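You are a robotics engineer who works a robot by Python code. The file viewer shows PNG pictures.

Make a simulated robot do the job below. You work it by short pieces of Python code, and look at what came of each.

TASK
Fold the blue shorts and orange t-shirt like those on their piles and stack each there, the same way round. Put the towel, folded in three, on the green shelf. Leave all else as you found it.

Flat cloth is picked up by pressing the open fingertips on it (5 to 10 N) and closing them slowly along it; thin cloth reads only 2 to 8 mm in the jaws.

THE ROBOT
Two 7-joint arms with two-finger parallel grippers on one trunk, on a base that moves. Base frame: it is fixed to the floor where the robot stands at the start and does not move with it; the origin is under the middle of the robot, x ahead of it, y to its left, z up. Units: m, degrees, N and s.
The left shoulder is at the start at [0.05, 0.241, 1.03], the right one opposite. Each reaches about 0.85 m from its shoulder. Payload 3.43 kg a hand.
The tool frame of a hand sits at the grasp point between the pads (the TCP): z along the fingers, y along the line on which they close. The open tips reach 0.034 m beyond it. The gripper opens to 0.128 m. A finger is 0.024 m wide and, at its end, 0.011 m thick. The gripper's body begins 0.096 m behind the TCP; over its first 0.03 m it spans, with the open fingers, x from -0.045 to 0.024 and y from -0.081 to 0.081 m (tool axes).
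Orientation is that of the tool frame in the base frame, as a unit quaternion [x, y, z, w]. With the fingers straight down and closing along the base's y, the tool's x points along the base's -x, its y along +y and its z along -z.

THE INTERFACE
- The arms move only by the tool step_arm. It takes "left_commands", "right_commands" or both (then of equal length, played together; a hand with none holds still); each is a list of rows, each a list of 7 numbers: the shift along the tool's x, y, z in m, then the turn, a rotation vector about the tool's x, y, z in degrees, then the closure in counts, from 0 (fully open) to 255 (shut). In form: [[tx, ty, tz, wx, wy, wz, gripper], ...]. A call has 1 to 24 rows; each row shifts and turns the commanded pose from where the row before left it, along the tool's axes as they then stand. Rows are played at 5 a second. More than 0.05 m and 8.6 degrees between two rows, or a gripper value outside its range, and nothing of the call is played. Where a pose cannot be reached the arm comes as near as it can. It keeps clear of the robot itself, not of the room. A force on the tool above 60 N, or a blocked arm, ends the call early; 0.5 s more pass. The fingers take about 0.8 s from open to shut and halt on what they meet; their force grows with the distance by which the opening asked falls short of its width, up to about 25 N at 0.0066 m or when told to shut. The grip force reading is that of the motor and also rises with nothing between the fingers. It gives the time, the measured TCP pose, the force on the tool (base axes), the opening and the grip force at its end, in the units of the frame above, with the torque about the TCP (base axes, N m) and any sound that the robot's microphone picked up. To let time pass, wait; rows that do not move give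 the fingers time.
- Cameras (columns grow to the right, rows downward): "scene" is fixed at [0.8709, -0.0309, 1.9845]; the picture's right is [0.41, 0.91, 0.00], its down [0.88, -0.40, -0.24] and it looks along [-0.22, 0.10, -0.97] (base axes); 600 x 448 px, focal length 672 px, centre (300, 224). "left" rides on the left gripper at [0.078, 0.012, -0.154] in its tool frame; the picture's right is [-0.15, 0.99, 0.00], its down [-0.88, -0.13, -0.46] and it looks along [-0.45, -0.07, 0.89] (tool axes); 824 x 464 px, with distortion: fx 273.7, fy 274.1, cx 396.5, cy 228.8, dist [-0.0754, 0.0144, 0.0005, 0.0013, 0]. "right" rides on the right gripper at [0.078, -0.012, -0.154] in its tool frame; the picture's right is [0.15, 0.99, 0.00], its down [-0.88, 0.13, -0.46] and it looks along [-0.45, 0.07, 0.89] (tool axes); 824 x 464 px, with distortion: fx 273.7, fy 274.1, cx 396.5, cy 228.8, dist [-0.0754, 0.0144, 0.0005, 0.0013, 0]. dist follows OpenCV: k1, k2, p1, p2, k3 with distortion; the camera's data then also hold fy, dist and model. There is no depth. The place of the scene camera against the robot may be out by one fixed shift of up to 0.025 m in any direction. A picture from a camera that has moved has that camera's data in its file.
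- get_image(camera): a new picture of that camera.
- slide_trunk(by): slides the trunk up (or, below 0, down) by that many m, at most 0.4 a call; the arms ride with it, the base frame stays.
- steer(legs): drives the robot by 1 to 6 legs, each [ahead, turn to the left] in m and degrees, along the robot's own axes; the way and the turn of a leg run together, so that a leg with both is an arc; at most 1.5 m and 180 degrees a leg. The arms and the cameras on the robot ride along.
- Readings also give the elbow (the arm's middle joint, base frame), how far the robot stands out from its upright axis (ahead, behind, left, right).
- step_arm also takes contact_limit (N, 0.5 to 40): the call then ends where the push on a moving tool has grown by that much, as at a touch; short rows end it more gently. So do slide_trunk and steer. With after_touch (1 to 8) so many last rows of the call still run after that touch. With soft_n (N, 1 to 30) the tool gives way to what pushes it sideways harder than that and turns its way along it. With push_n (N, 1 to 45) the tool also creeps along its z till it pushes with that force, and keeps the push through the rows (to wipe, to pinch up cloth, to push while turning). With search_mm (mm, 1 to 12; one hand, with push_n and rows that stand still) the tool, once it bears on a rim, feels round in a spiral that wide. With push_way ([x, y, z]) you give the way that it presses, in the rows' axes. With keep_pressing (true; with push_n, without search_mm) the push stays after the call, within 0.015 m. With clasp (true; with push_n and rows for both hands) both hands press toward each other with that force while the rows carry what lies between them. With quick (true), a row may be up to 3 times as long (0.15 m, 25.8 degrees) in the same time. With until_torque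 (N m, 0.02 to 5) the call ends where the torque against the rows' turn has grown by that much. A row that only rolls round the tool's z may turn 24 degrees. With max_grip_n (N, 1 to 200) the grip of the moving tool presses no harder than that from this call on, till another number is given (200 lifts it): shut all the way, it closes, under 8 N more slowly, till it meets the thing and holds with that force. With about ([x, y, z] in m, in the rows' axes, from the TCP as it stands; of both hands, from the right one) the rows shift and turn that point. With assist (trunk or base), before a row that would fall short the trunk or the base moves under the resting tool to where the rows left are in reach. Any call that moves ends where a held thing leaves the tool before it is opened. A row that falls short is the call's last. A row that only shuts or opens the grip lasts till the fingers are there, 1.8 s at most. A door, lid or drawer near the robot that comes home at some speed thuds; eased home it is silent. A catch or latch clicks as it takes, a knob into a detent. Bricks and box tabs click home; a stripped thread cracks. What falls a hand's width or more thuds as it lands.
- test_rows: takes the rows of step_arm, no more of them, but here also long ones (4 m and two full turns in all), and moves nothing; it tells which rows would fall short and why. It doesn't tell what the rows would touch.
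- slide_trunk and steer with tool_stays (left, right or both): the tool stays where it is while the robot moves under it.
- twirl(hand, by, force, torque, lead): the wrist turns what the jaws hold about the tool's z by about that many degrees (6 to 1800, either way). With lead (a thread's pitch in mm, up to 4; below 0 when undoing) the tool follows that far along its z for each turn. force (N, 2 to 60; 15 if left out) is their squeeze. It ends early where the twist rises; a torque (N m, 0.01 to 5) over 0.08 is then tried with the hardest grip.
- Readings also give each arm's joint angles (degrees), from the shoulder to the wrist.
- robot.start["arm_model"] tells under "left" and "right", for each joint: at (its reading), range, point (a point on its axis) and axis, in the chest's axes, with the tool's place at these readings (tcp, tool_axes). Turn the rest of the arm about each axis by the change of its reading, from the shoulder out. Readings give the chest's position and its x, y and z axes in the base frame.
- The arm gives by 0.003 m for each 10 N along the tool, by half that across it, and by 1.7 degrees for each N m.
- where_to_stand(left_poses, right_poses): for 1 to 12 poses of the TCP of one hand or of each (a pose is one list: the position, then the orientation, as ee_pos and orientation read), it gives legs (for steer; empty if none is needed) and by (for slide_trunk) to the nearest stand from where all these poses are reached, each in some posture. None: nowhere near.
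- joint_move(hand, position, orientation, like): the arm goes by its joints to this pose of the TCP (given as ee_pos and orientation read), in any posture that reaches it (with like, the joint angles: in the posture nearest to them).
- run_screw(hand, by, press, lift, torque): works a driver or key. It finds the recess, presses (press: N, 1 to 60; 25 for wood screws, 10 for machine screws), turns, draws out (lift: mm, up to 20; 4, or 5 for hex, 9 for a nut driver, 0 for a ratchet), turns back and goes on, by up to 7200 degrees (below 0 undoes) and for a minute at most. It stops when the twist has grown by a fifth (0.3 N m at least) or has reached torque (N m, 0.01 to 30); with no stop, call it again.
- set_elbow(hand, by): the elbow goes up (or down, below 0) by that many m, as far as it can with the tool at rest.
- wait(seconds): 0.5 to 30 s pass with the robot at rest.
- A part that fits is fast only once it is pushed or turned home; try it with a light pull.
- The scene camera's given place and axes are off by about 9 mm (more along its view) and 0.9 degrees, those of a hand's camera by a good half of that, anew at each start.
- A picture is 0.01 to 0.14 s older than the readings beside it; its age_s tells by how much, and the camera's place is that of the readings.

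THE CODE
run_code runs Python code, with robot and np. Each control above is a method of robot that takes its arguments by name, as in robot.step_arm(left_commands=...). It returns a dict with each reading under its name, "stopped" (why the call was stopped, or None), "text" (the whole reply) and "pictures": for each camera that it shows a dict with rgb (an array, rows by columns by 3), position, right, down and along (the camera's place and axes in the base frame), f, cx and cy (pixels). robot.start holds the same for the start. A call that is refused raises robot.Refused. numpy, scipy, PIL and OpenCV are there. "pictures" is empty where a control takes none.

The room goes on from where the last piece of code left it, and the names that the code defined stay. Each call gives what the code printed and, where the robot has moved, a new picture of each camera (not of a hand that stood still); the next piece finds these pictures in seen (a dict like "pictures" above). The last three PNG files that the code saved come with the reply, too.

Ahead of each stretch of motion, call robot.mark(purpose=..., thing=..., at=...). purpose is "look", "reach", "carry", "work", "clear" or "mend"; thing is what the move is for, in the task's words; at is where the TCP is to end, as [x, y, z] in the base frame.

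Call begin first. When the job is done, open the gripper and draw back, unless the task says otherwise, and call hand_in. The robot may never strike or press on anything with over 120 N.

Request:
begin()

```text
The code runs in /workdir/runs/start0.
t: 0.0
left_ee_pos: [0.4285, 0.2567, 1.0048]
left_orientation: [-0.002, 1.0, 0.0, 0.0]
left_wrist_force: [0.0, 0.0, 0.0]
left_moment: [0.0, 0.0, 0.0]
left_grip_width: 0.1278
left_finger_force: 0.0
left_joint angles: [136.9, 47.1, -114.3, 97.2, 121.6, -98.1, 45.8]
left_elbow: [0.209, 0.456, 1.188]
right_ee_pos: [0.4248, -0.116, 1.0207]
right_orientation: [0.0, 1.0, 0.001, 0.0]
right_wrist_force: [0.0, 0.0, 0.0]
right_moment: [0.0, 0.0, 0.0]
right_grip_width: 0.1278
right_finger_force: 0.0
right_joint angles: [130.2, 27.9, -102.4, 91.1, -54.7, 96.8, -118.5]
right_elbow: [0.269, -0.369, 1.209]
trunk travel left (down, up): [-0.201, 0.2]
robot x, y, heading: [-0.0013, 0.0007, 0.1]
stands out: [0.48, 0.28, 0.53, 0.44]
chest position: [-0.0, -0.0, 1.0295]
chest axes: [[1.0, 0.0, 0.0], [0.0, 1.0, 0.0], [0.0, 0.0, 1.0]]
at 0 s; pictures: scene, right, left
```

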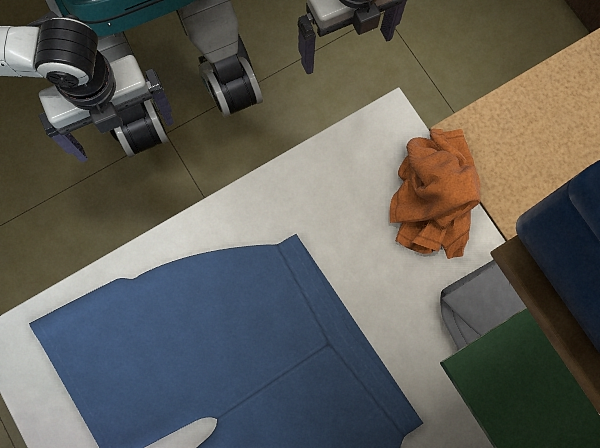

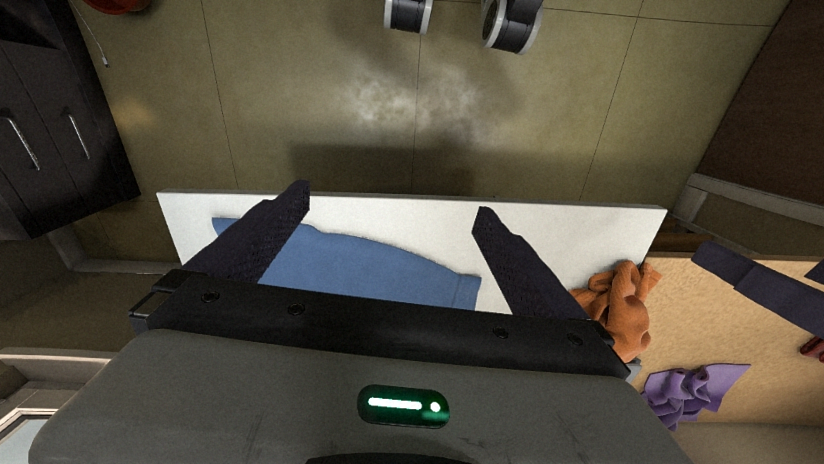

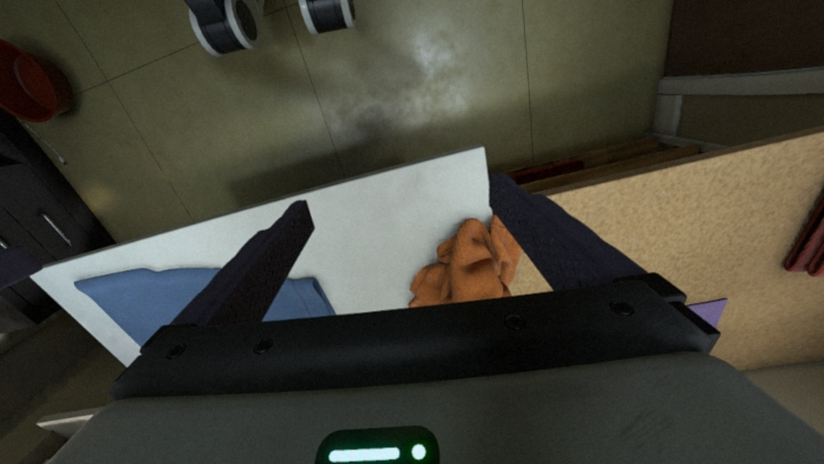

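```python
from PIL import Image
import cv2, os
print(robot.start.keys())
print(robot.start['text'])
for k,v in robot.start['pictures'].items():
    print(k,{a:b for a,b in v.items() if a!='rgb'})
print(robot.start['arm_model'])
im=Image.fromarray(robot.start['pictures']['scene']['rgb']); im.resize((1500,1120),Image.LANCZOS).save('s0.png')
im=Image.fromarray(robot.start['pictures']['right']['rgb']); im.resize((1648,928),Image.LANCZOS).save('r0.png')
im=Image.fromarray(robot.start['pictures']['left']['rgb']); im.resize((1648,928),Image.LANCZOS).save('l0.png')
print([m for m in dir(robot) if not m.startswith('_')])
```

```text
dict_keys(['stopped', 'text', 't', 'left_ee_pos', 'left_orientation', 'left_wrist_force', 'left_moment', 'left_grip_width', 'left_finger_force', 'left_joint angles', 'left_elbow', 'right_ee_pos', 'right_orientation', 'right_wrist_force', 'right_moment', 'right_grip_width', 'right_finger_force', 'right_joint angles', 'right_elbow', 'trunk travel left (down, up)', 'robot x, y, heading', 'stands out', 'chest position', 'chest axes', 'pictures', 'arm_model'])
t: 0.0
left_ee_pos: [0.4285, 0.2567, 1.0048]
left_orientation: [-0.002, 1.0, 0.0, 0.0]
left_wrist_force: [0.0, 0.0, 0.0]
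left_moment: [0.0, 0.0, 0.0]
left_grip_width: 0.1278
left_finger_force: 0.0
left_joint angles: [136.9, 47.1, -114.3, 97.2, 121.6, -98.1, 45.8]
left_elbow: [0.209, 0.456, 1.188]
right_ee_pos: [0.4248, -0.116, 1.0207]
right_orientation: [0.0, 1.0, 0.001, 0.0]
right_wrist_force: [0.0, 0.0, 0.0]
right_moment: [0.0, 0.0, 0.0]
right_grip_width: 0.1278
right_finger_force: 0.0
right_joint angles: [130.2, 27.9, -102.4, 91.1, -54.7, 96.8, -118.5]
right_elbow: [0.269, -0.369, 1.209]
trunk travel left (down, up): [-0.201, 0.2]
robot x, y, heading: [-0.0013, 0.0007, 0.1]
stands out: [0.48, 0.28, 0.53, 0.44]
chest position: [-0.0, -0.0, 1.0295]
chest axes: [[1.0, 0.0, 0.0], [0.0, 1.0, 0.0], [0.0, 0.0, 1.0]]
scene {'position': array([ 0.8709, -0.0309,  1.9845]), 'right': array([0.4113, 0.9115, 0.    ]), 'down': array([ 0.8849, -0.3993, -0.24  ]), 'along': array([-0.2187,  0.0987, -0.9708]), 'f': 671.6, 'cx': 300.0, 'cy': 224.0, 'age_s': 0.041}
right {'position': array([ 0.3474, -0.1283,  1.1741]), 'right': array([-0.147 ,  0.9891,  0.0012]), 'down': array([0.8804, 0.1302, 0.456 ]), 'along': array([ 0.4509,  0.0681, -0.8899]), 'f': 273.7, 'cx': 396.5, 'cy': 228.8, 'fy': 274.1, 'dist': array([-0.0754,  0.0144,  0.0005,  0.0013,  0.    ]), 'model': 'radial', 'age_s': 0.039}
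left {'position': array([0.3512, 0.2679, 1.1576]), 'right': array([ 0.142 ,  0.9899, -0.0015]), 'down': array([ 0.8809, -0.1257,  0.4564]), 'along': array([ 0.4515, -0.0661, -0.8898]), 'f': 273.7, 'cx': 396.5, 'cy': 228.8, 'fy': 274.1, 'dist': array([-0.0754,  0.0144,  0.0005,  0.0013,  0.    ]), 'model': 'radial', 'age_s': 0.046}
{'left': {'at': [136.88, 47.12, -114.3, 97.16, 121.6, -98.15, 45.79], 'range': [[-66.0, 170.0], [-23.0, 147.0], [-147.0, 147.0], [2.0, 144.0], [-164.0, 164.0], [-115.0, 115.0], [-172.0, 172.0]], 'point': [[0.05, 0.1768, 0.0], [0.05, 0.2412, 0.0], [0.0933, 0.3093, 0.0462], [0.2093, 0.4559, 0.1581], [0.287, 0.401, 0.1822], [0.4283, 0.2569, 0.2113], [0.4284, 0.2568, 0.1563]], 'axis': [[0.0, -1.0, 0.0], [-0.7299, 0.0, 0.6835], [-0.4651, -0.7327, -0.4967], [0.4591, 0.2801, -0.8431], [-0.693, 0.7067, -0.1426], [-0.714, -0.7001, 0.0001], [-0.0005, 0.0007, 1.0]], 'slides': [False, False, False, False, False, False, False], 'tcp': [0.4285, 0.2567, -0.0247], 'tool_axes': [[-1.0, -0.004, -0.0005], [-0.004, 1.0, -0.0008], [0.0005, -0.0007, -1.0]]}, 'right': {'at': [130.25, 27.92, -102.39, 91.14, -54.67, 96.82, -118.53], 'range': [[-66.0, 170.0], [-23.0, 147.0], [-147.0, 147.0], [2.0, 144.0], [-164.0, 164.0], [-115.0, 115.0], [-172.0, 172.0]], 'point': [[0.05, -0.1767, 0.0], [0.05, -0.2411, 0.0], [0.1127, -0.2847, 0.0531], [0.2688, -0.369, 0.1796], [0.328, -0.2943, 0.2026], [0.4248, -0.1164, 0.2271], [0.4248, -0.1163, 0.1721]], 'axis': [[0.0, -1.0, 0.0], [0.6461, 0.0, -0.7633], [0.6744, -0.4682, 0.5709], [-0.5543, 0.1896, 0.8104], [0.4742, 0.8722, 0.1202], [-0.8786, 0.4776, 0.0009], [-0.0001, 0.0018, -1.0]], 'slides': [False, False, False, False, False, False, False], 'tcp': [0.4247, -0.116, -0.0089], 'tool_axes': [[-1.0, -0.0002, 0.0001], [-0.0002, 1.0, 0.0018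], [-0.0001, 0.0018, -1.0]]}}
['Refused', 'start']
at 0 s; pictures: s0.png, r0.png, l0.png
```

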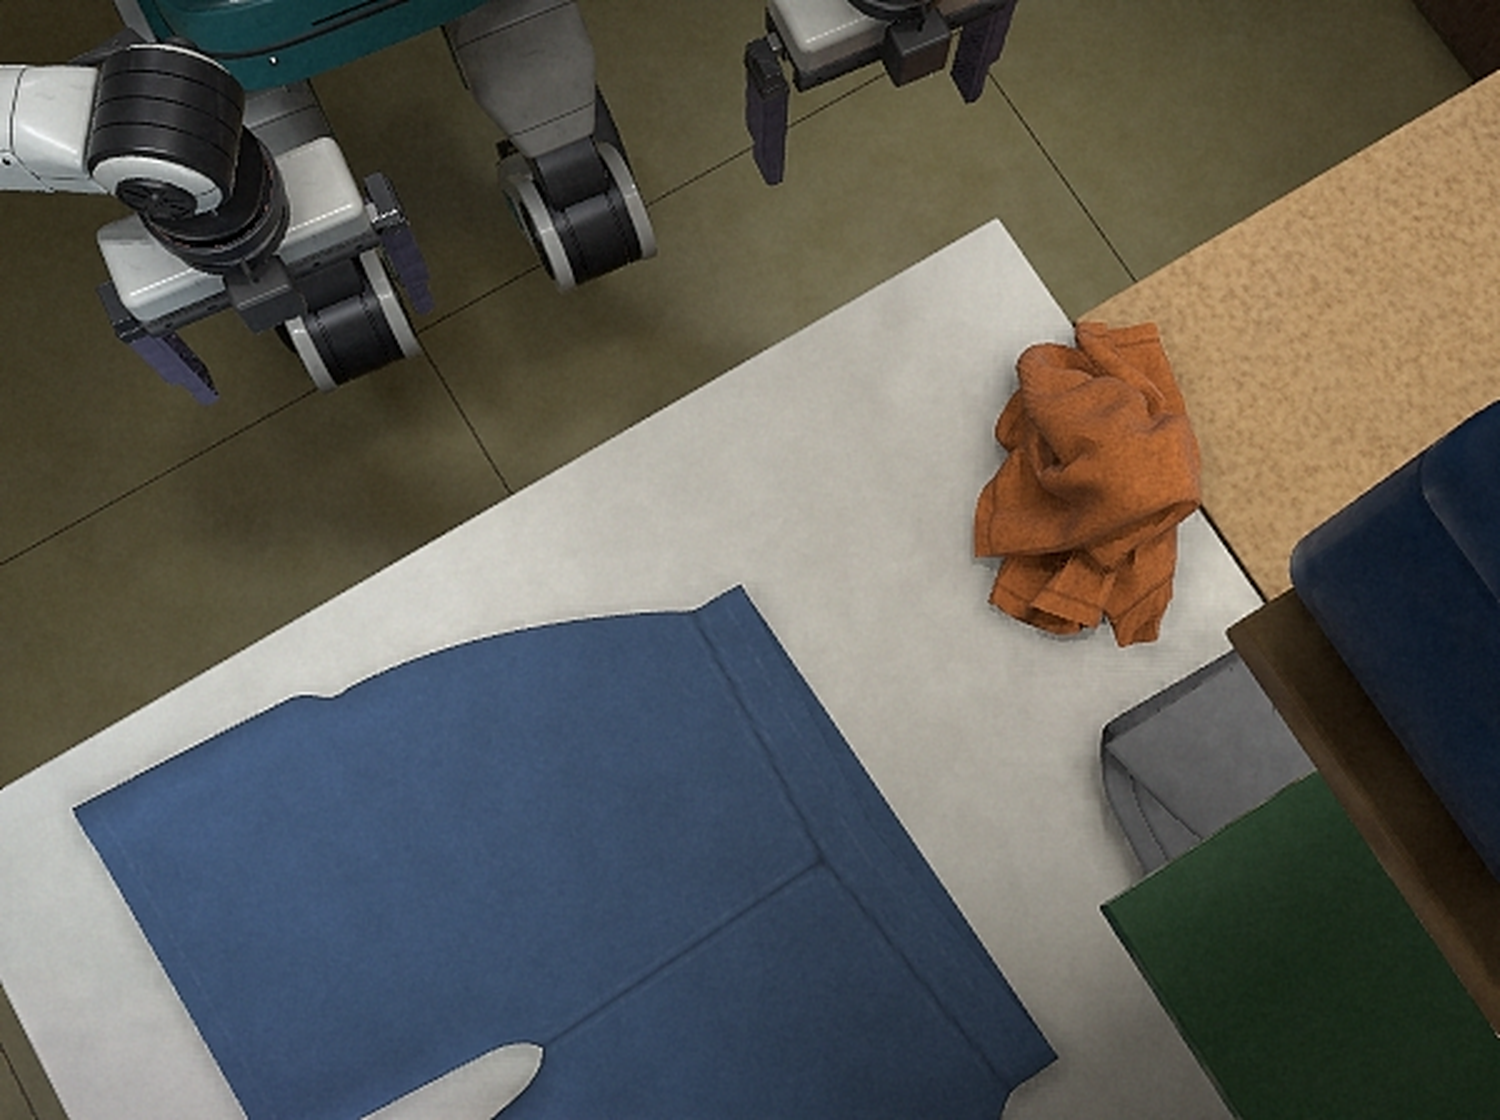

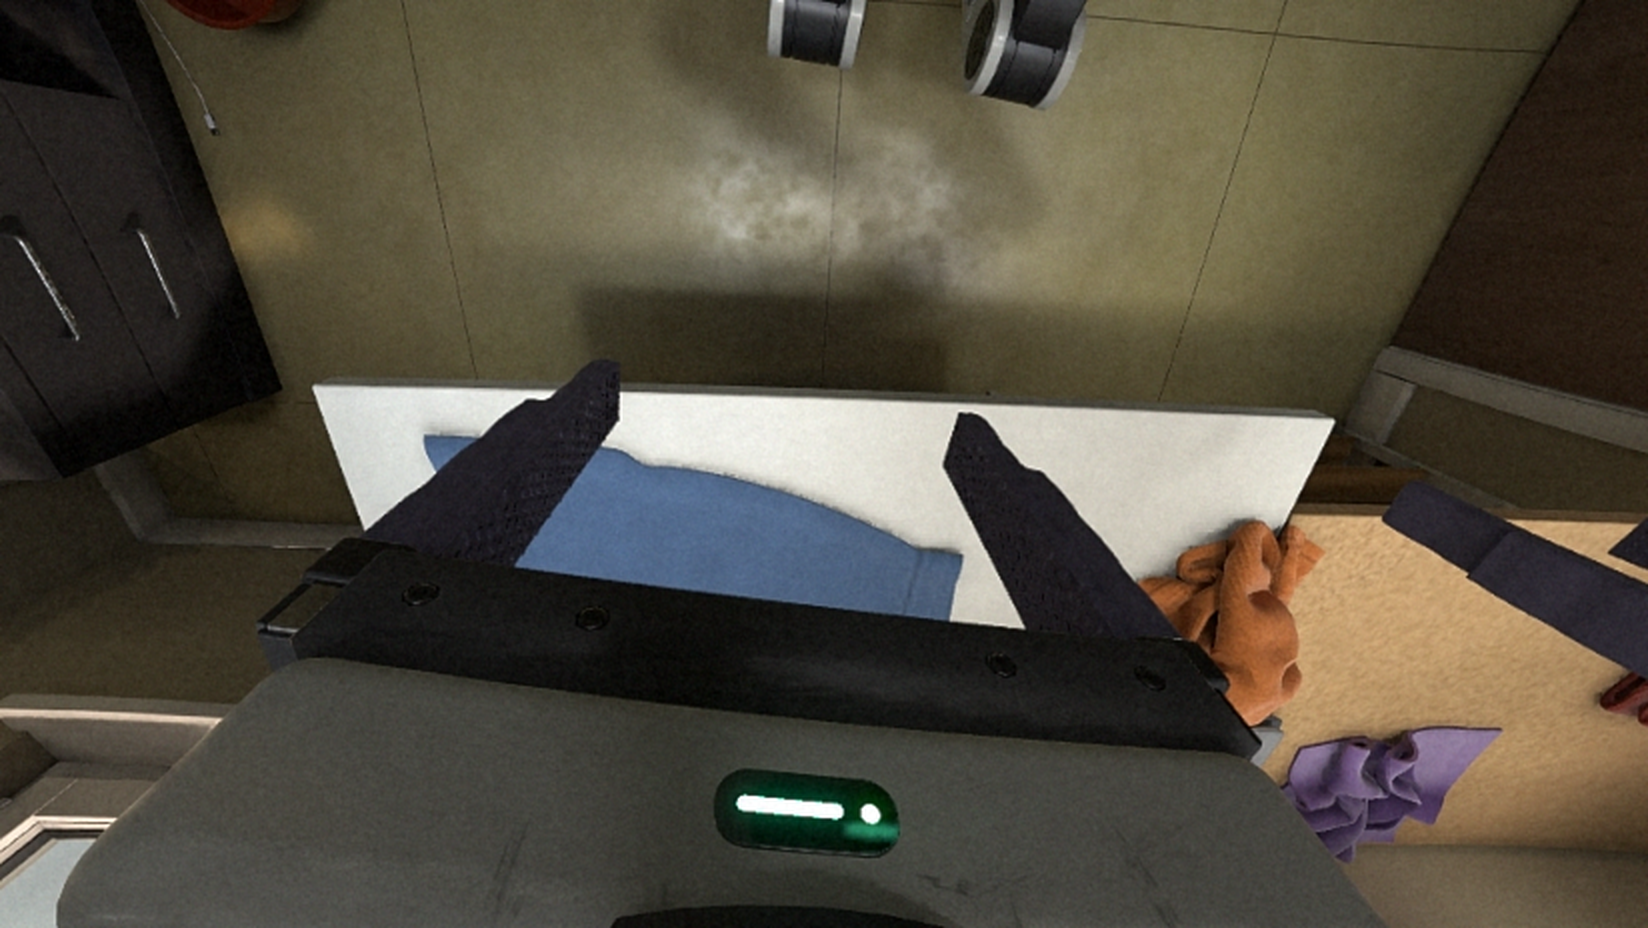

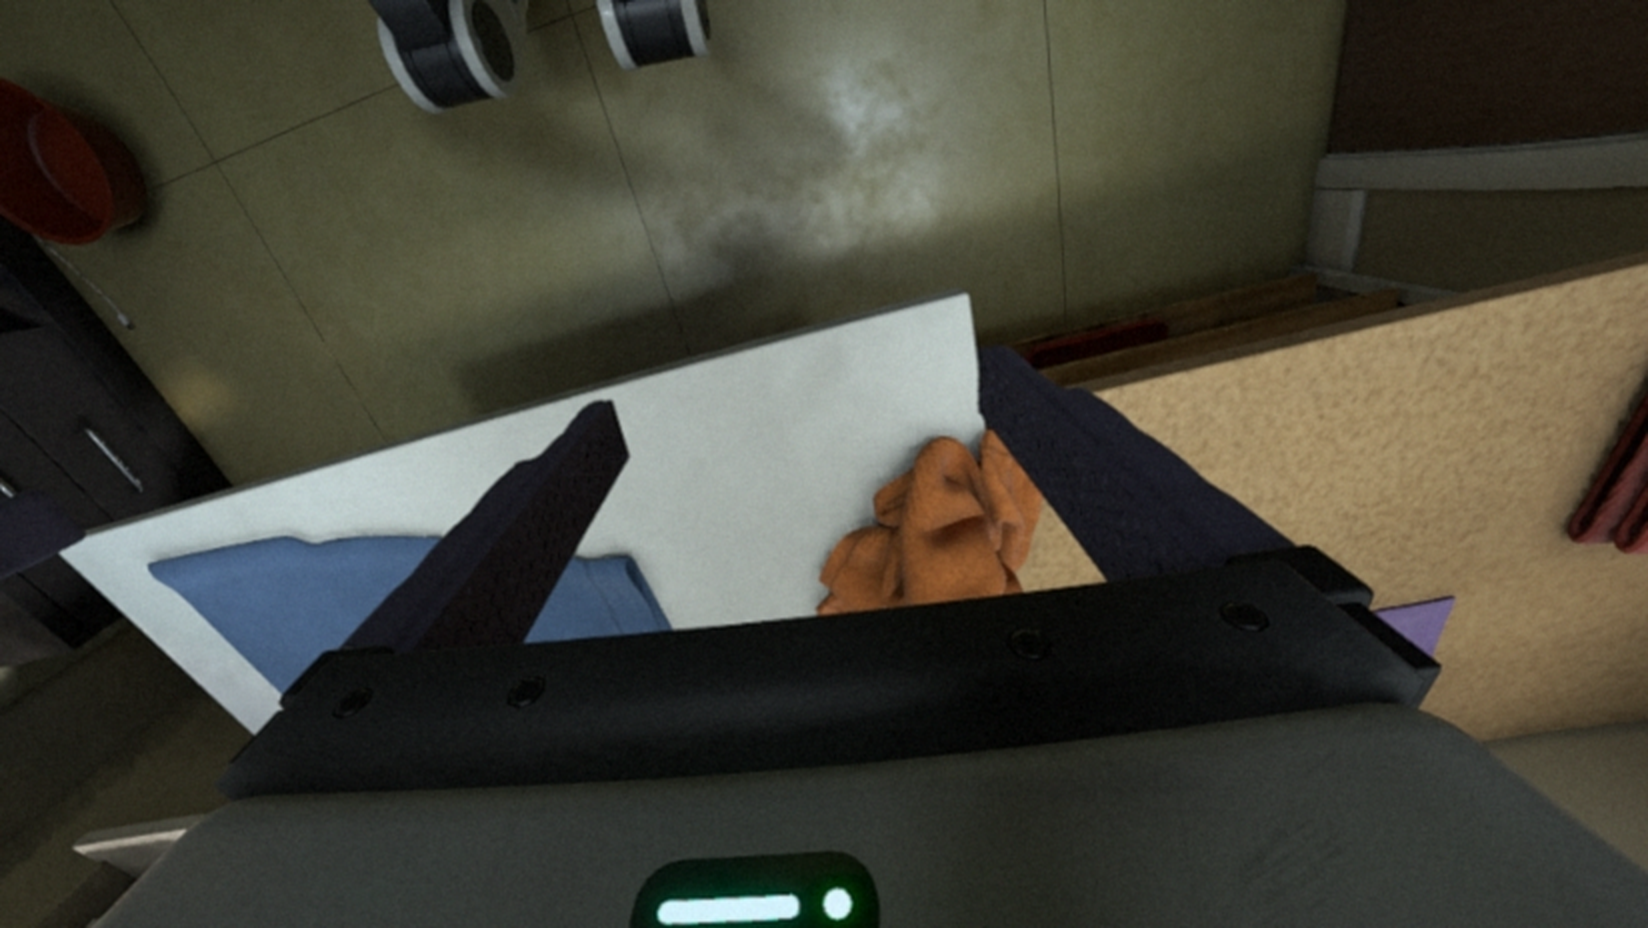

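```python
from scipy.spatial.transform import Rotation as Rot
def ray(c,u,v):
    if 'dist' in c:
        K=np.array([[c['f'],0,c['cx']],[0,c['fy'],c['cy']],[0,0,1.]])
        p=cv2.undistortPointsIter(np.array([[[u,v]]],float),K,np.array(c['dist']),None,None,(cv2.TERM_CRITERIA_COUNT|cv2.TERM_CRITERIA_EPS,100,1e-9))[0,0]
    else: p=[(u-c['cx'])/c['f'],(v-c['cy'])/c['f']]
    d=np.array(c['right'])*p[0]+np.array(c['down'])*p[1]+np.array(c['along'])
    return np.array(c['position']),d/np.linalg.norm(d)
def onz(c,u,v,z):
    o,d=ray(c,u,v); return o+d*(z-o[2])/d[2]
def proj(c,P):
    P=np.asarray(P,float); q=P-np.array(c['position'])
    X=q@np.array(c['right']);Y=q@np.array(c['down']);Z=q@np.array(c['along'])
    Zs=np.where(Z>1e-3,Z,np.nan)
    x=X/Zs;y=Y/Zs
    if 'dist' in c:
        k1,k2,p1,p2,k3=c['dist']; r2=x*x+y*y
        s=1+k1*r2+k2*r2*r2
        xd=x*s+2*p1*x*y+p2*(r2+2*x*x); yd=y*s+p1*(r2+2*y*y)+2*p2*x*y
        return np.stack([c['f']*xd+c['cx'],c['fy']*yd+c['cy']],-1)
    return np.stack([c['f']*x+c['cx'],c['f']*y+c['cy']],-1)
def tri(*obs):
    A=np.zeros((3,3));b=np.zeros(3);rs=[]
    for c,u,v in obs:
        o,d=ray(c,u,v);M=np.eye(3)-np.outer(d,d);A+=M;b+=M@o;rs.append((o,M))
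    p=np.linalg.solve(A,b)
    return p.round(4),[round(float(np.linalg.norm(M@(p-o))),4) for o,M in rs]
def ortho(c,z,xr,yr,res=0.001,grid=0.1,fn=None):
    # top view: up = +x, left = +y
    xs=np.arange(xr[1],xr[0],-res);ys=np.arange(yr[1],yr[0],-res)
    X,Y=np.meshgrid(xs,ys,indexing='ij')
    uv=proj(c,np.stack([X,Y,np.full_like(X,z)],-1)); uv=np.nan_to_num(uv,nan=-100).astype(np.float32)
    im=cv2.remap(np.ascontiguousarray(c['rgb']),uv[...,0],uv[...,1],cv2.INTER_CUBIC)
    if grid:
        ov=im.copy()
        for x in np.arange(np.ceil(xr[0]/grid)*grid,xr[1],grid):
            r=int(round((xr[1]-x)/res));cv2.line(ov,(0,r),(ov.shape[1],r),(255,255,0),1);cv2.putText(im,'%.2f'%x,(2,r-3),0,0.45,(255,0,0),1);cv2.putText(ov,'%.2f'%x,(2,r-3),0,0.45,(255,0,0),1)
        for y in np.arange(np.ceil(yr[0]/grid)*grid,yr[1],grid):
            r=int(round((yr[1]-y)/res));cv2.line(ov,(r,0),(r,ov.shape[0]),(255,255,0),1);cv2.putText(im,'%.2f'%y,(r+2,12),0,0.45,(255,0,0),1);cv2.putText(ov,'%.2f'%y,(r+2,12),0,0.45,(255,0,0),1)
        im=cv2.addWeighted(im,0.7,ov,0.3,0)
    if fn: Image.fromarray(im).save(fn)
    return im
S0,R0,L0=[robot.start['pictures'][k] for k in('scene','right','left')]
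print('corner NL',tri((S0,399,87.5),(R0,667,209.5),(L0,484,147)))
print('corner NL hands',tri((R0,667,209.5),(L0,484,147)))
print('corner NR',tri((R0,157,193),(L0,30,276)))
print('shorts hem',tri((S0,29.5,323),(R0,212,218),(L0,74,283)))
print('shorts waist',tri((S0,296.5,234),(R0,481,277),(L0,314,278)))
print('towel corner',tri((R0,751,364),(L0,727,298.5)))
```

```text
corner NL (array([0.4388, 0.3765, 0.7654]), [0.0151, 0.0165, 0.0029])
corner NL hands (array([0.4497, 0.3865, 0.7413]), [0.005, 0.005])
corner NR (array([ 0.5502, -0.5045,  0.7621]), [0.0018, 0.0018])
shorts hem (array([ 0.5736, -0.4148,  0.7713]), [0.0129, 0.0079, 0.0053])
shorts waist (array([0.6201, 0.0764, 0.7745]), [0.0072, 0.0088, 0.0059])
towel corner (array([0.8415, 0.9362, 0.7332]), [0.0005, 0.0005])
at 0 s; pictures: none, as the robot has not moved
```

```python
ortho(S0,0.76,(0.2,1.3),(-0.7,0.8),fn='a.png')
ortho(R0,0.76,(0.2,1.4),(-0.8,1.6),res=0.0016,fn='b.png')
ortho(L0,0.76,(0.2,1.4),(-0.8,1.6),res=0.0016,fn='c.png')
```

```text
at 0 s; pictures: a.png, b.png, c.png
```

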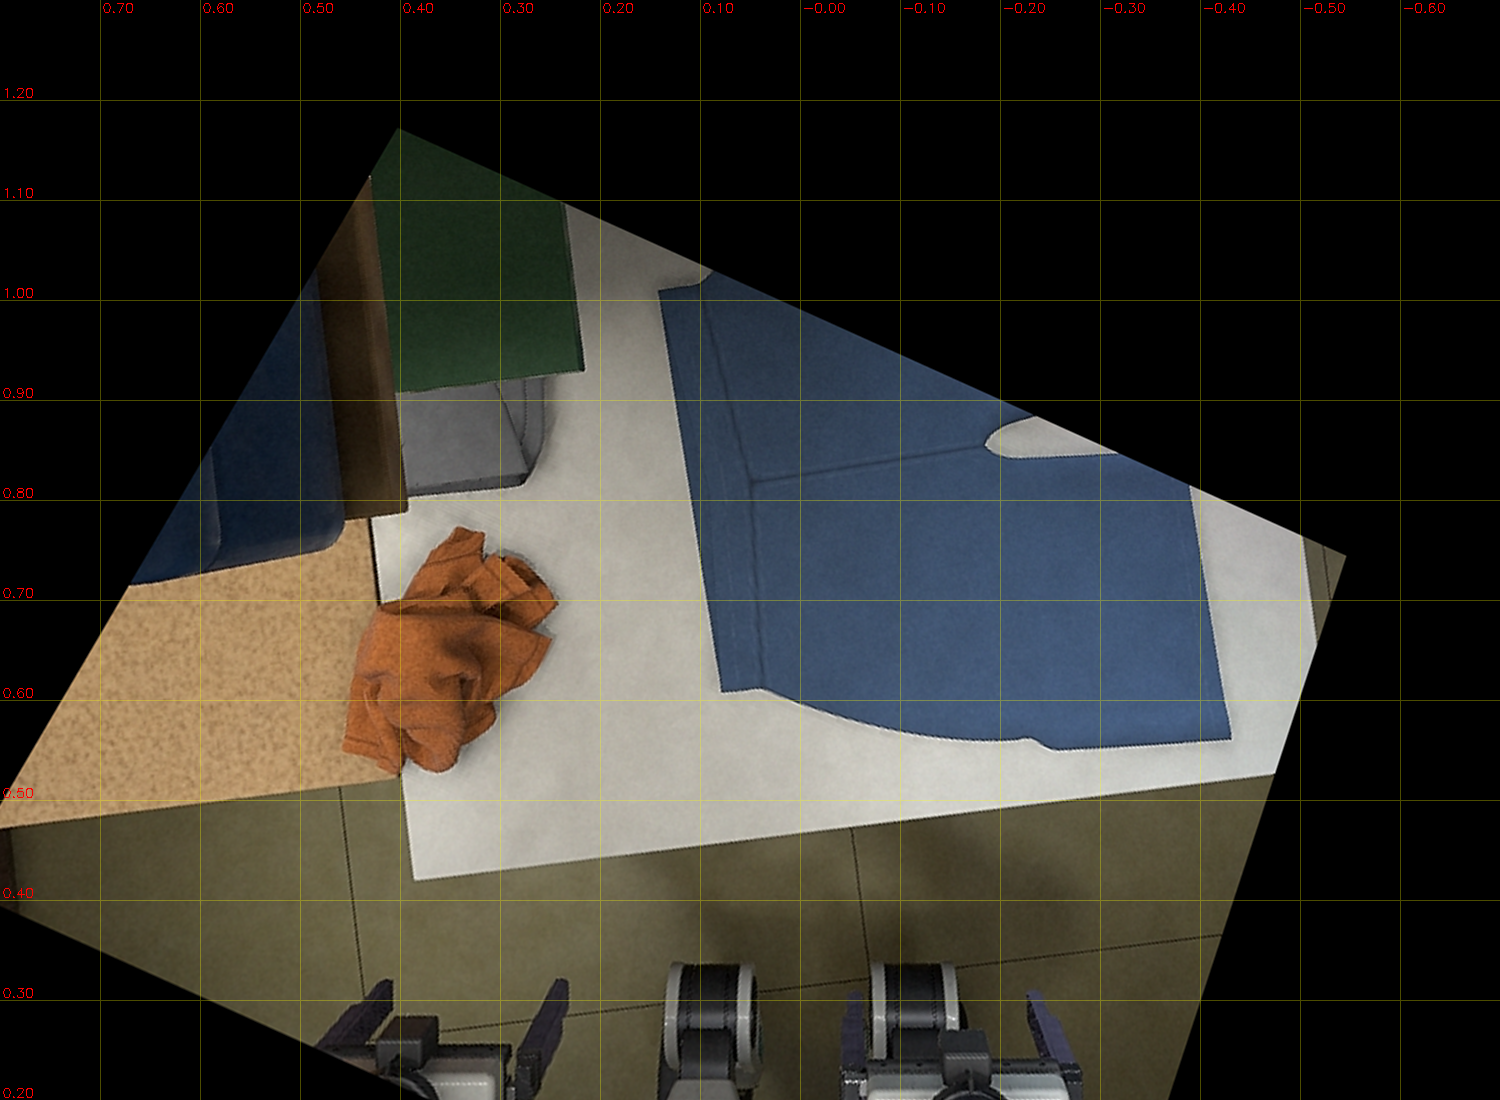

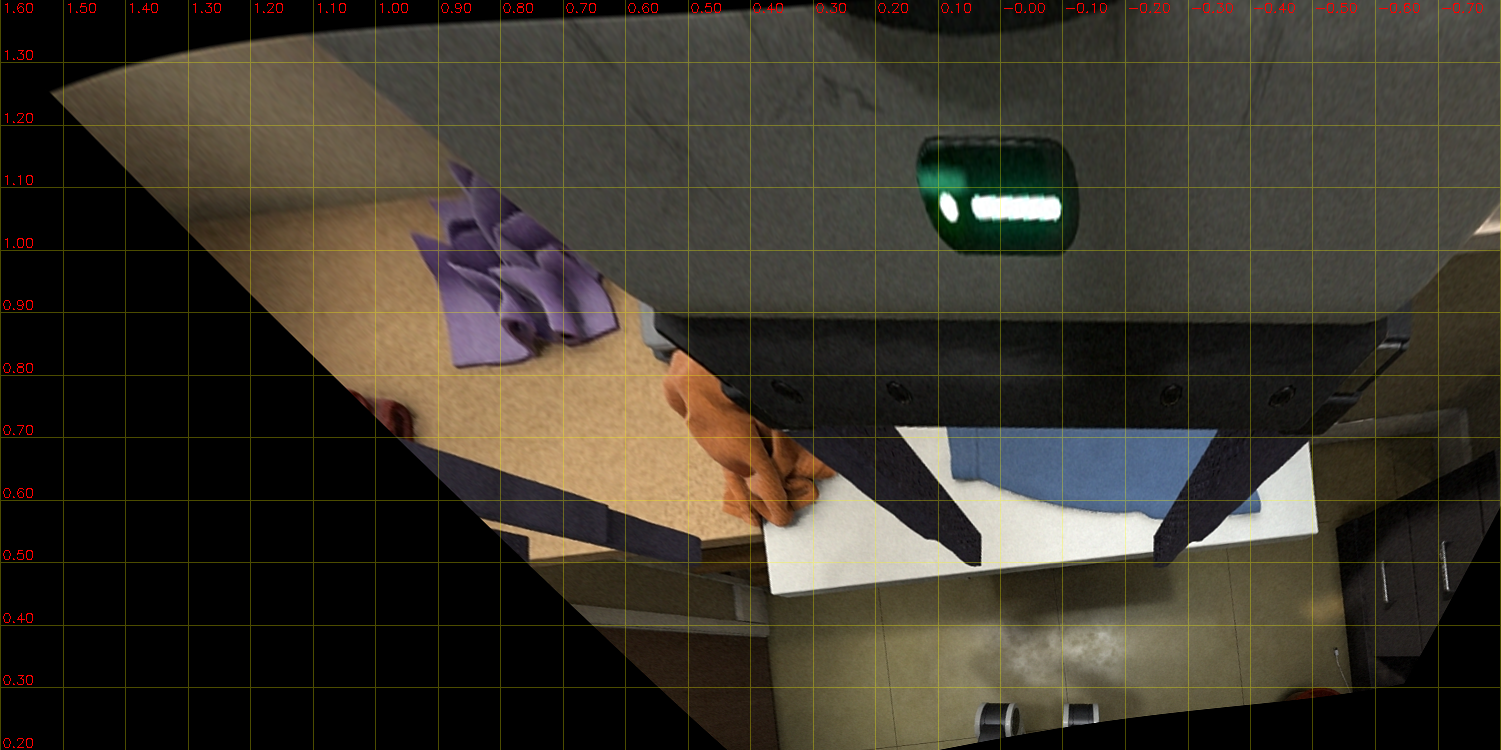

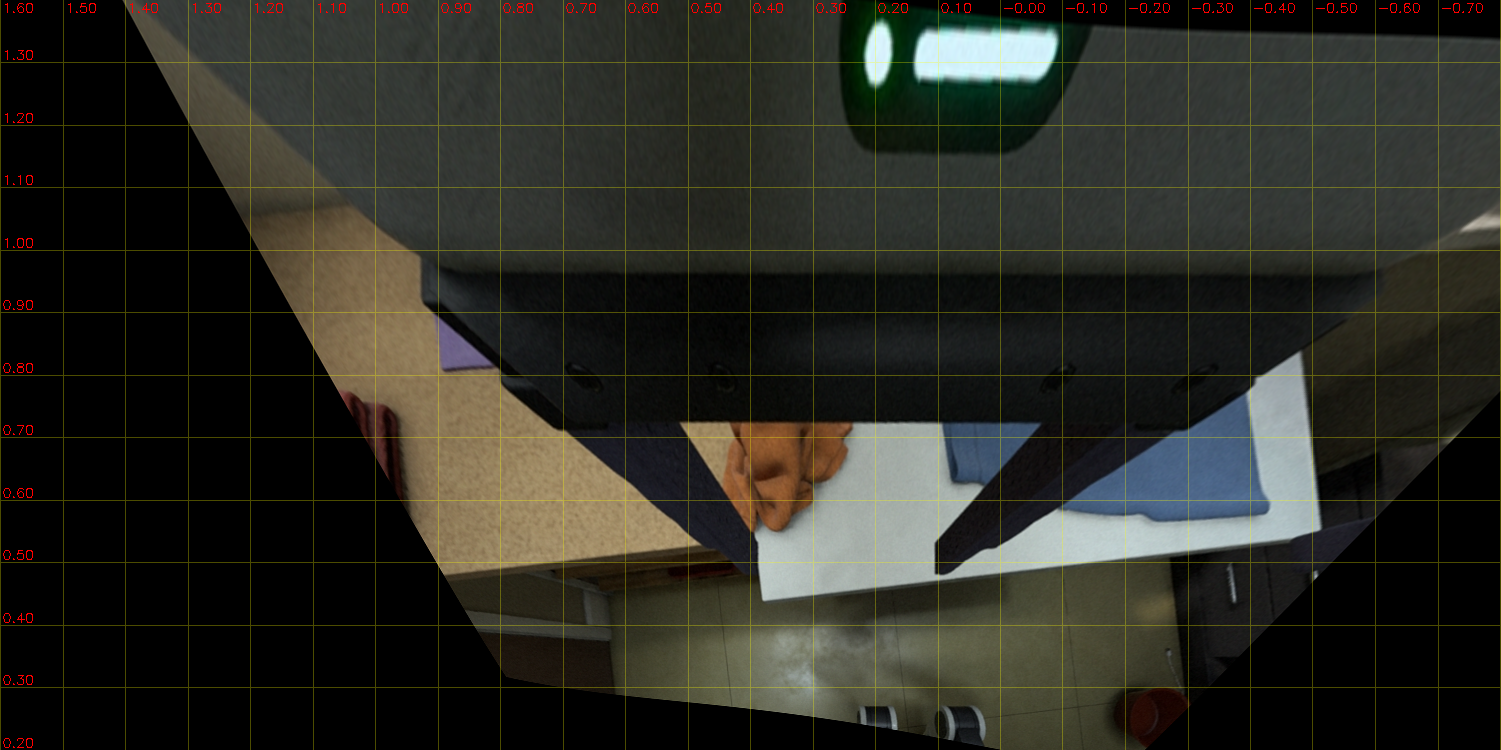

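```python
state=dict(robot.start)
RD=Rot.from_quat([0,1,0,0])
def ori(yaw=0,pitch=0,roll=0):
    # fingers down, then tilted forward by pitch, sideways (towards +y) by roll, then yawed about z
    return Rot.from_euler('z',yaw,degrees=True)*Rot.from_euler('x',roll,degrees=True)*Rot.from_euler('y',-pitch,degrees=True)*RD
grip={'left':0,'right':0}
def pose(h): return np.array(state[h+'_ee_pos']),Rot.from_quat(state[h+'_orientation'])
def upd(r,show=True):
    global state
    for k,v in r.items():
        if k!='pictures': state[k]=v
    if show:
        print('t',r.get('t'),'stopped',r.get('stopped'))
        for h in('left','right'):
            if h+'_ee_pos' in r: print(' ',h,r[h+'_ee_pos'],r[h+'_orientation'],'F',r[h+'_wrist_force'],'w',r[h+'_grip_width'],'gf',r[h+'_finger_force'])
    return r
def rows_from(p0,R0_,poses):
    rows=[];p,R=p0,R0_
    for (q,Q,g) in poses:
        t=R.inv().apply(np.array(q)-p); w=(R.inv()*Q).as_rotvec(degrees=True)
        rows.append([*map(float,t),*map(float,w),int(round(g))]);p,R=np.array(q),Q
    return rows
def interp(p0,Ra,g0,p1,Rb,g1,n):
    w=(Ra.inv()*Rb).as_rotvec()
    return [(p0+(np.array(p1)-p0)*s,Ra*Rot.from_rotvec(w*s),g0+(g1-g0)*s) for s in np.arange(1,n+1)/n]
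def plan(left=None,right=None,v=0.045,wv=8.0):
    # waypoints: (pos,rot or None,grip or None); both lists of equal length; v may be a list per segment
    W={'left':left,'right':right};W={h:w for h,w in W.items() if w}
    cur={h:(*pose(h),grip[h]) for h in W};out={h:[] for h in W}
    N=len(next(iter(W.values())))
    for i in range(N):
        n=1;tg={};vi=v[i] if isinstance(v,(list,tuple)) else v
        for h in W:
            w=list(W[h][i])+[None,None]
            p=cur[h][0] if w[0] is None else np.array(w[0],float);Q=cur[h][1] if w[1] is None else w[1];g=cur[h][2] if w[2] is None else w[2]
            tg[h]=(p,Q,g)
            n=max(n,int(np.ceil(np.linalg.norm(p-cur[h][0])/vi-1e-6)),int(np.ceil(np.degrees((cur[h][1].inv()*Q).magnitude())/wv-1e-6)))
        for h in W: out[h]+=interp(*cur[h],*tg[h],n);cur[h]=tg[h]
    return out
def play(P,show=True,**kw):
    rows={h:rows_from(*pose(h),P[h]) for h in P};n=len(next(iter(rows.values())))
    k=int(np.ceil(n/24));sz=int(np.ceil(n/k))
    for i in range(0,n,sz):
        r=robot.step_arm(**{h+'_commands':rows[h][i:i+sz] for h in rows},**kw)
        for h in rows: grip[h]=rows[h][i:i+sz][-1][6]
        upd(r,show and (i+sz>=n or bool(r['stopped'])))
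        if r['stopped']: break
    return r
def go(left=None,right=None,v=0.045,wv=8.0,**kw): return play(plan(left,right,v,wv),**kw)
def test(left=None,right=None):
    P={h:[(np.array(w[0],float),w[1],0) for w in W] for h,W in(('left',left),('right',right)) if W}
    r=robot.test_rows(**{h+'_commands':rows_from(*pose(h),P[h]) for h in P});print(r['text']);return r
print(ori(0,50).apply([0,0,1]))
test(left=[([0.46,0.36,1.12],ori(5,50))],right=[([0.48,-0.14,1.12],ori(15,50))])
```

```text
[ 0.76604444  0.         -0.64278761]
every row is in reach
at 0 s; pictures: scene
```

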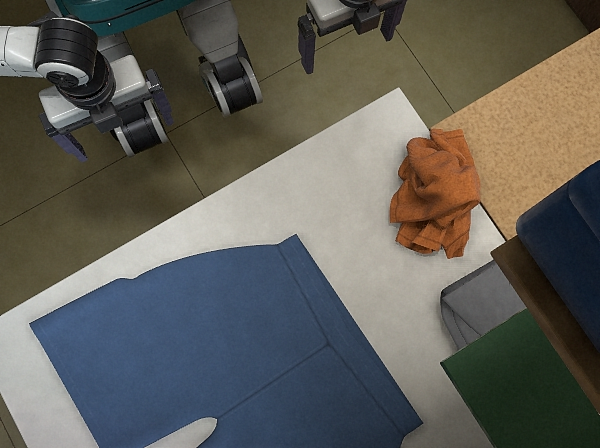

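```python
robot.mark(purpose="look",thing="the piles, the towel and the green shelf",at=[0.52,0.42,1.22])
r=go(left=[([0.52,0.42,1.22],ori(8,50))],right=[([0.55,-0.14,1.22],ori(15,50))])
print(r['text'])
```

```text
t 2.0 stopped None
  left [0.5202, 0.4207, 1.2203] [-0.062, 0.905, 0.027, 0.42] F [-0.6, -0.4, -1.1] w 0.1278 gf 0.1
  right [0.5499, -0.1392, 1.2208] [-0.118, 0.899, 0.055, 0.419] F [-2.2, -2.7, 0.2] w 0.1278 gf 0.0
t: 2.0
left_ee_pos: [0.5202, 0.4207, 1.2203]
left_orientation: [-0.062, 0.905, 0.027, 0.42]
left_wrist_force: [-0.6, -0.4, -1.1]
left_moment: [0.27, -0.27, -0.14]
left_grip_width: 0.1278
left_finger_force: 0.1
left_joint angles: [151.2, 60.0, -106.6, 85.2, 91.0, -86.6, 29.7]
left_elbow: [0.138, 0.5, 1.178]
right_ee_pos: [0.5499, -0.1392, 1.2208]
right_orientation: [-0.118, 0.899, 0.055, 0.419]
right_wrist_force: [-2.2, -2.7, 0.2]
right_moment: [0.37, -0.28, 0.33]
right_grip_width: 0.1278
right_finger_force: 0.0
right_joint angles: [139.3, 35.2, -94.3, 85.4, -81.9, 77.2, -140.7]
right_elbow: [0.224, -0.403, 1.23]
left joints allow a turn about the tool's z of: [200.0, -140.0]
right joints allow a turn about the tool's z of: [330.0, -30.0]
trunk travel left (down, up): [-0.201, 0.2]
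robot x, y, heading: [-0.0013, 0.0007, 0.1]
stands out: [0.6, 0.28, 0.56, 0.47]
chest position: [-0.0, 0.0001, 1.0299]
chest axes: [[1.0, 0.0, 0.0], [0.0, 1.0, -0.0001], [0.0, 0.0001, 1.0]]
at 2 s; pictures: scene, right, left
```

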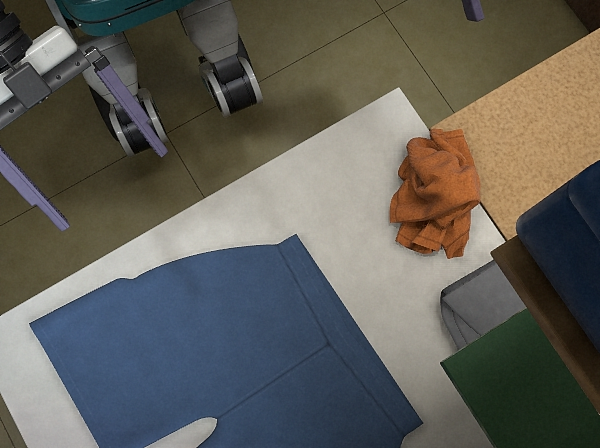

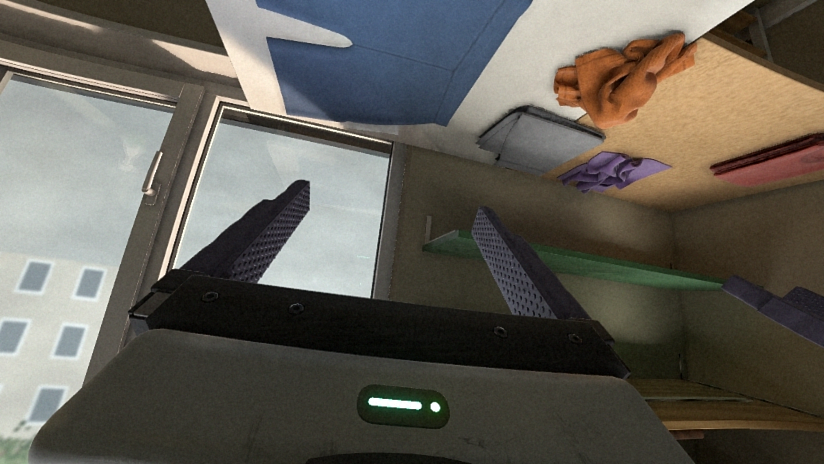

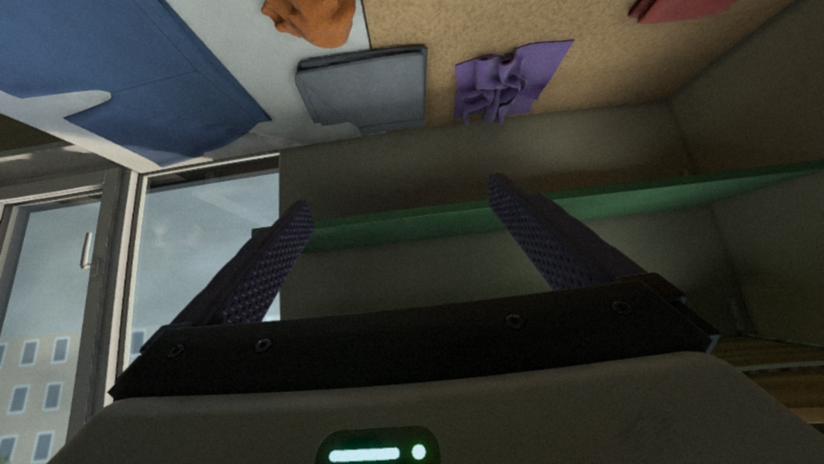

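```python
S1,R1,L1=[seen[k] for k in('scene','right','left')]
def big(c,fn,box=None,s=2,rot=False,gam=1.0):
    im=Image.fromarray((255*(c['rgb']/255.)**gam).astype(np.uint8))
    if box: im=im.crop(box)
    im=im.resize((int(im.width*s),int(im.height*s)),Image.LANCZOS)
    if rot: im=im.rotate(180)
    im.save(fn)
big(R1,'a.png',rot=True,gam=0.7);big(L1,'b.png',rot=True,gam=0.6)
a=ortho(R1,0.765,(0.4,1.3),(-0.6,1.5),res=0.0013);b=ortho(L1,0.765,(0.4,1.3),(-0.6,1.5),res=0.0013)
Image.fromarray(np.vstack([a,b])).save('c.png')
```

```text
at 2 s; pictures: a.png, b.png, c.png
```

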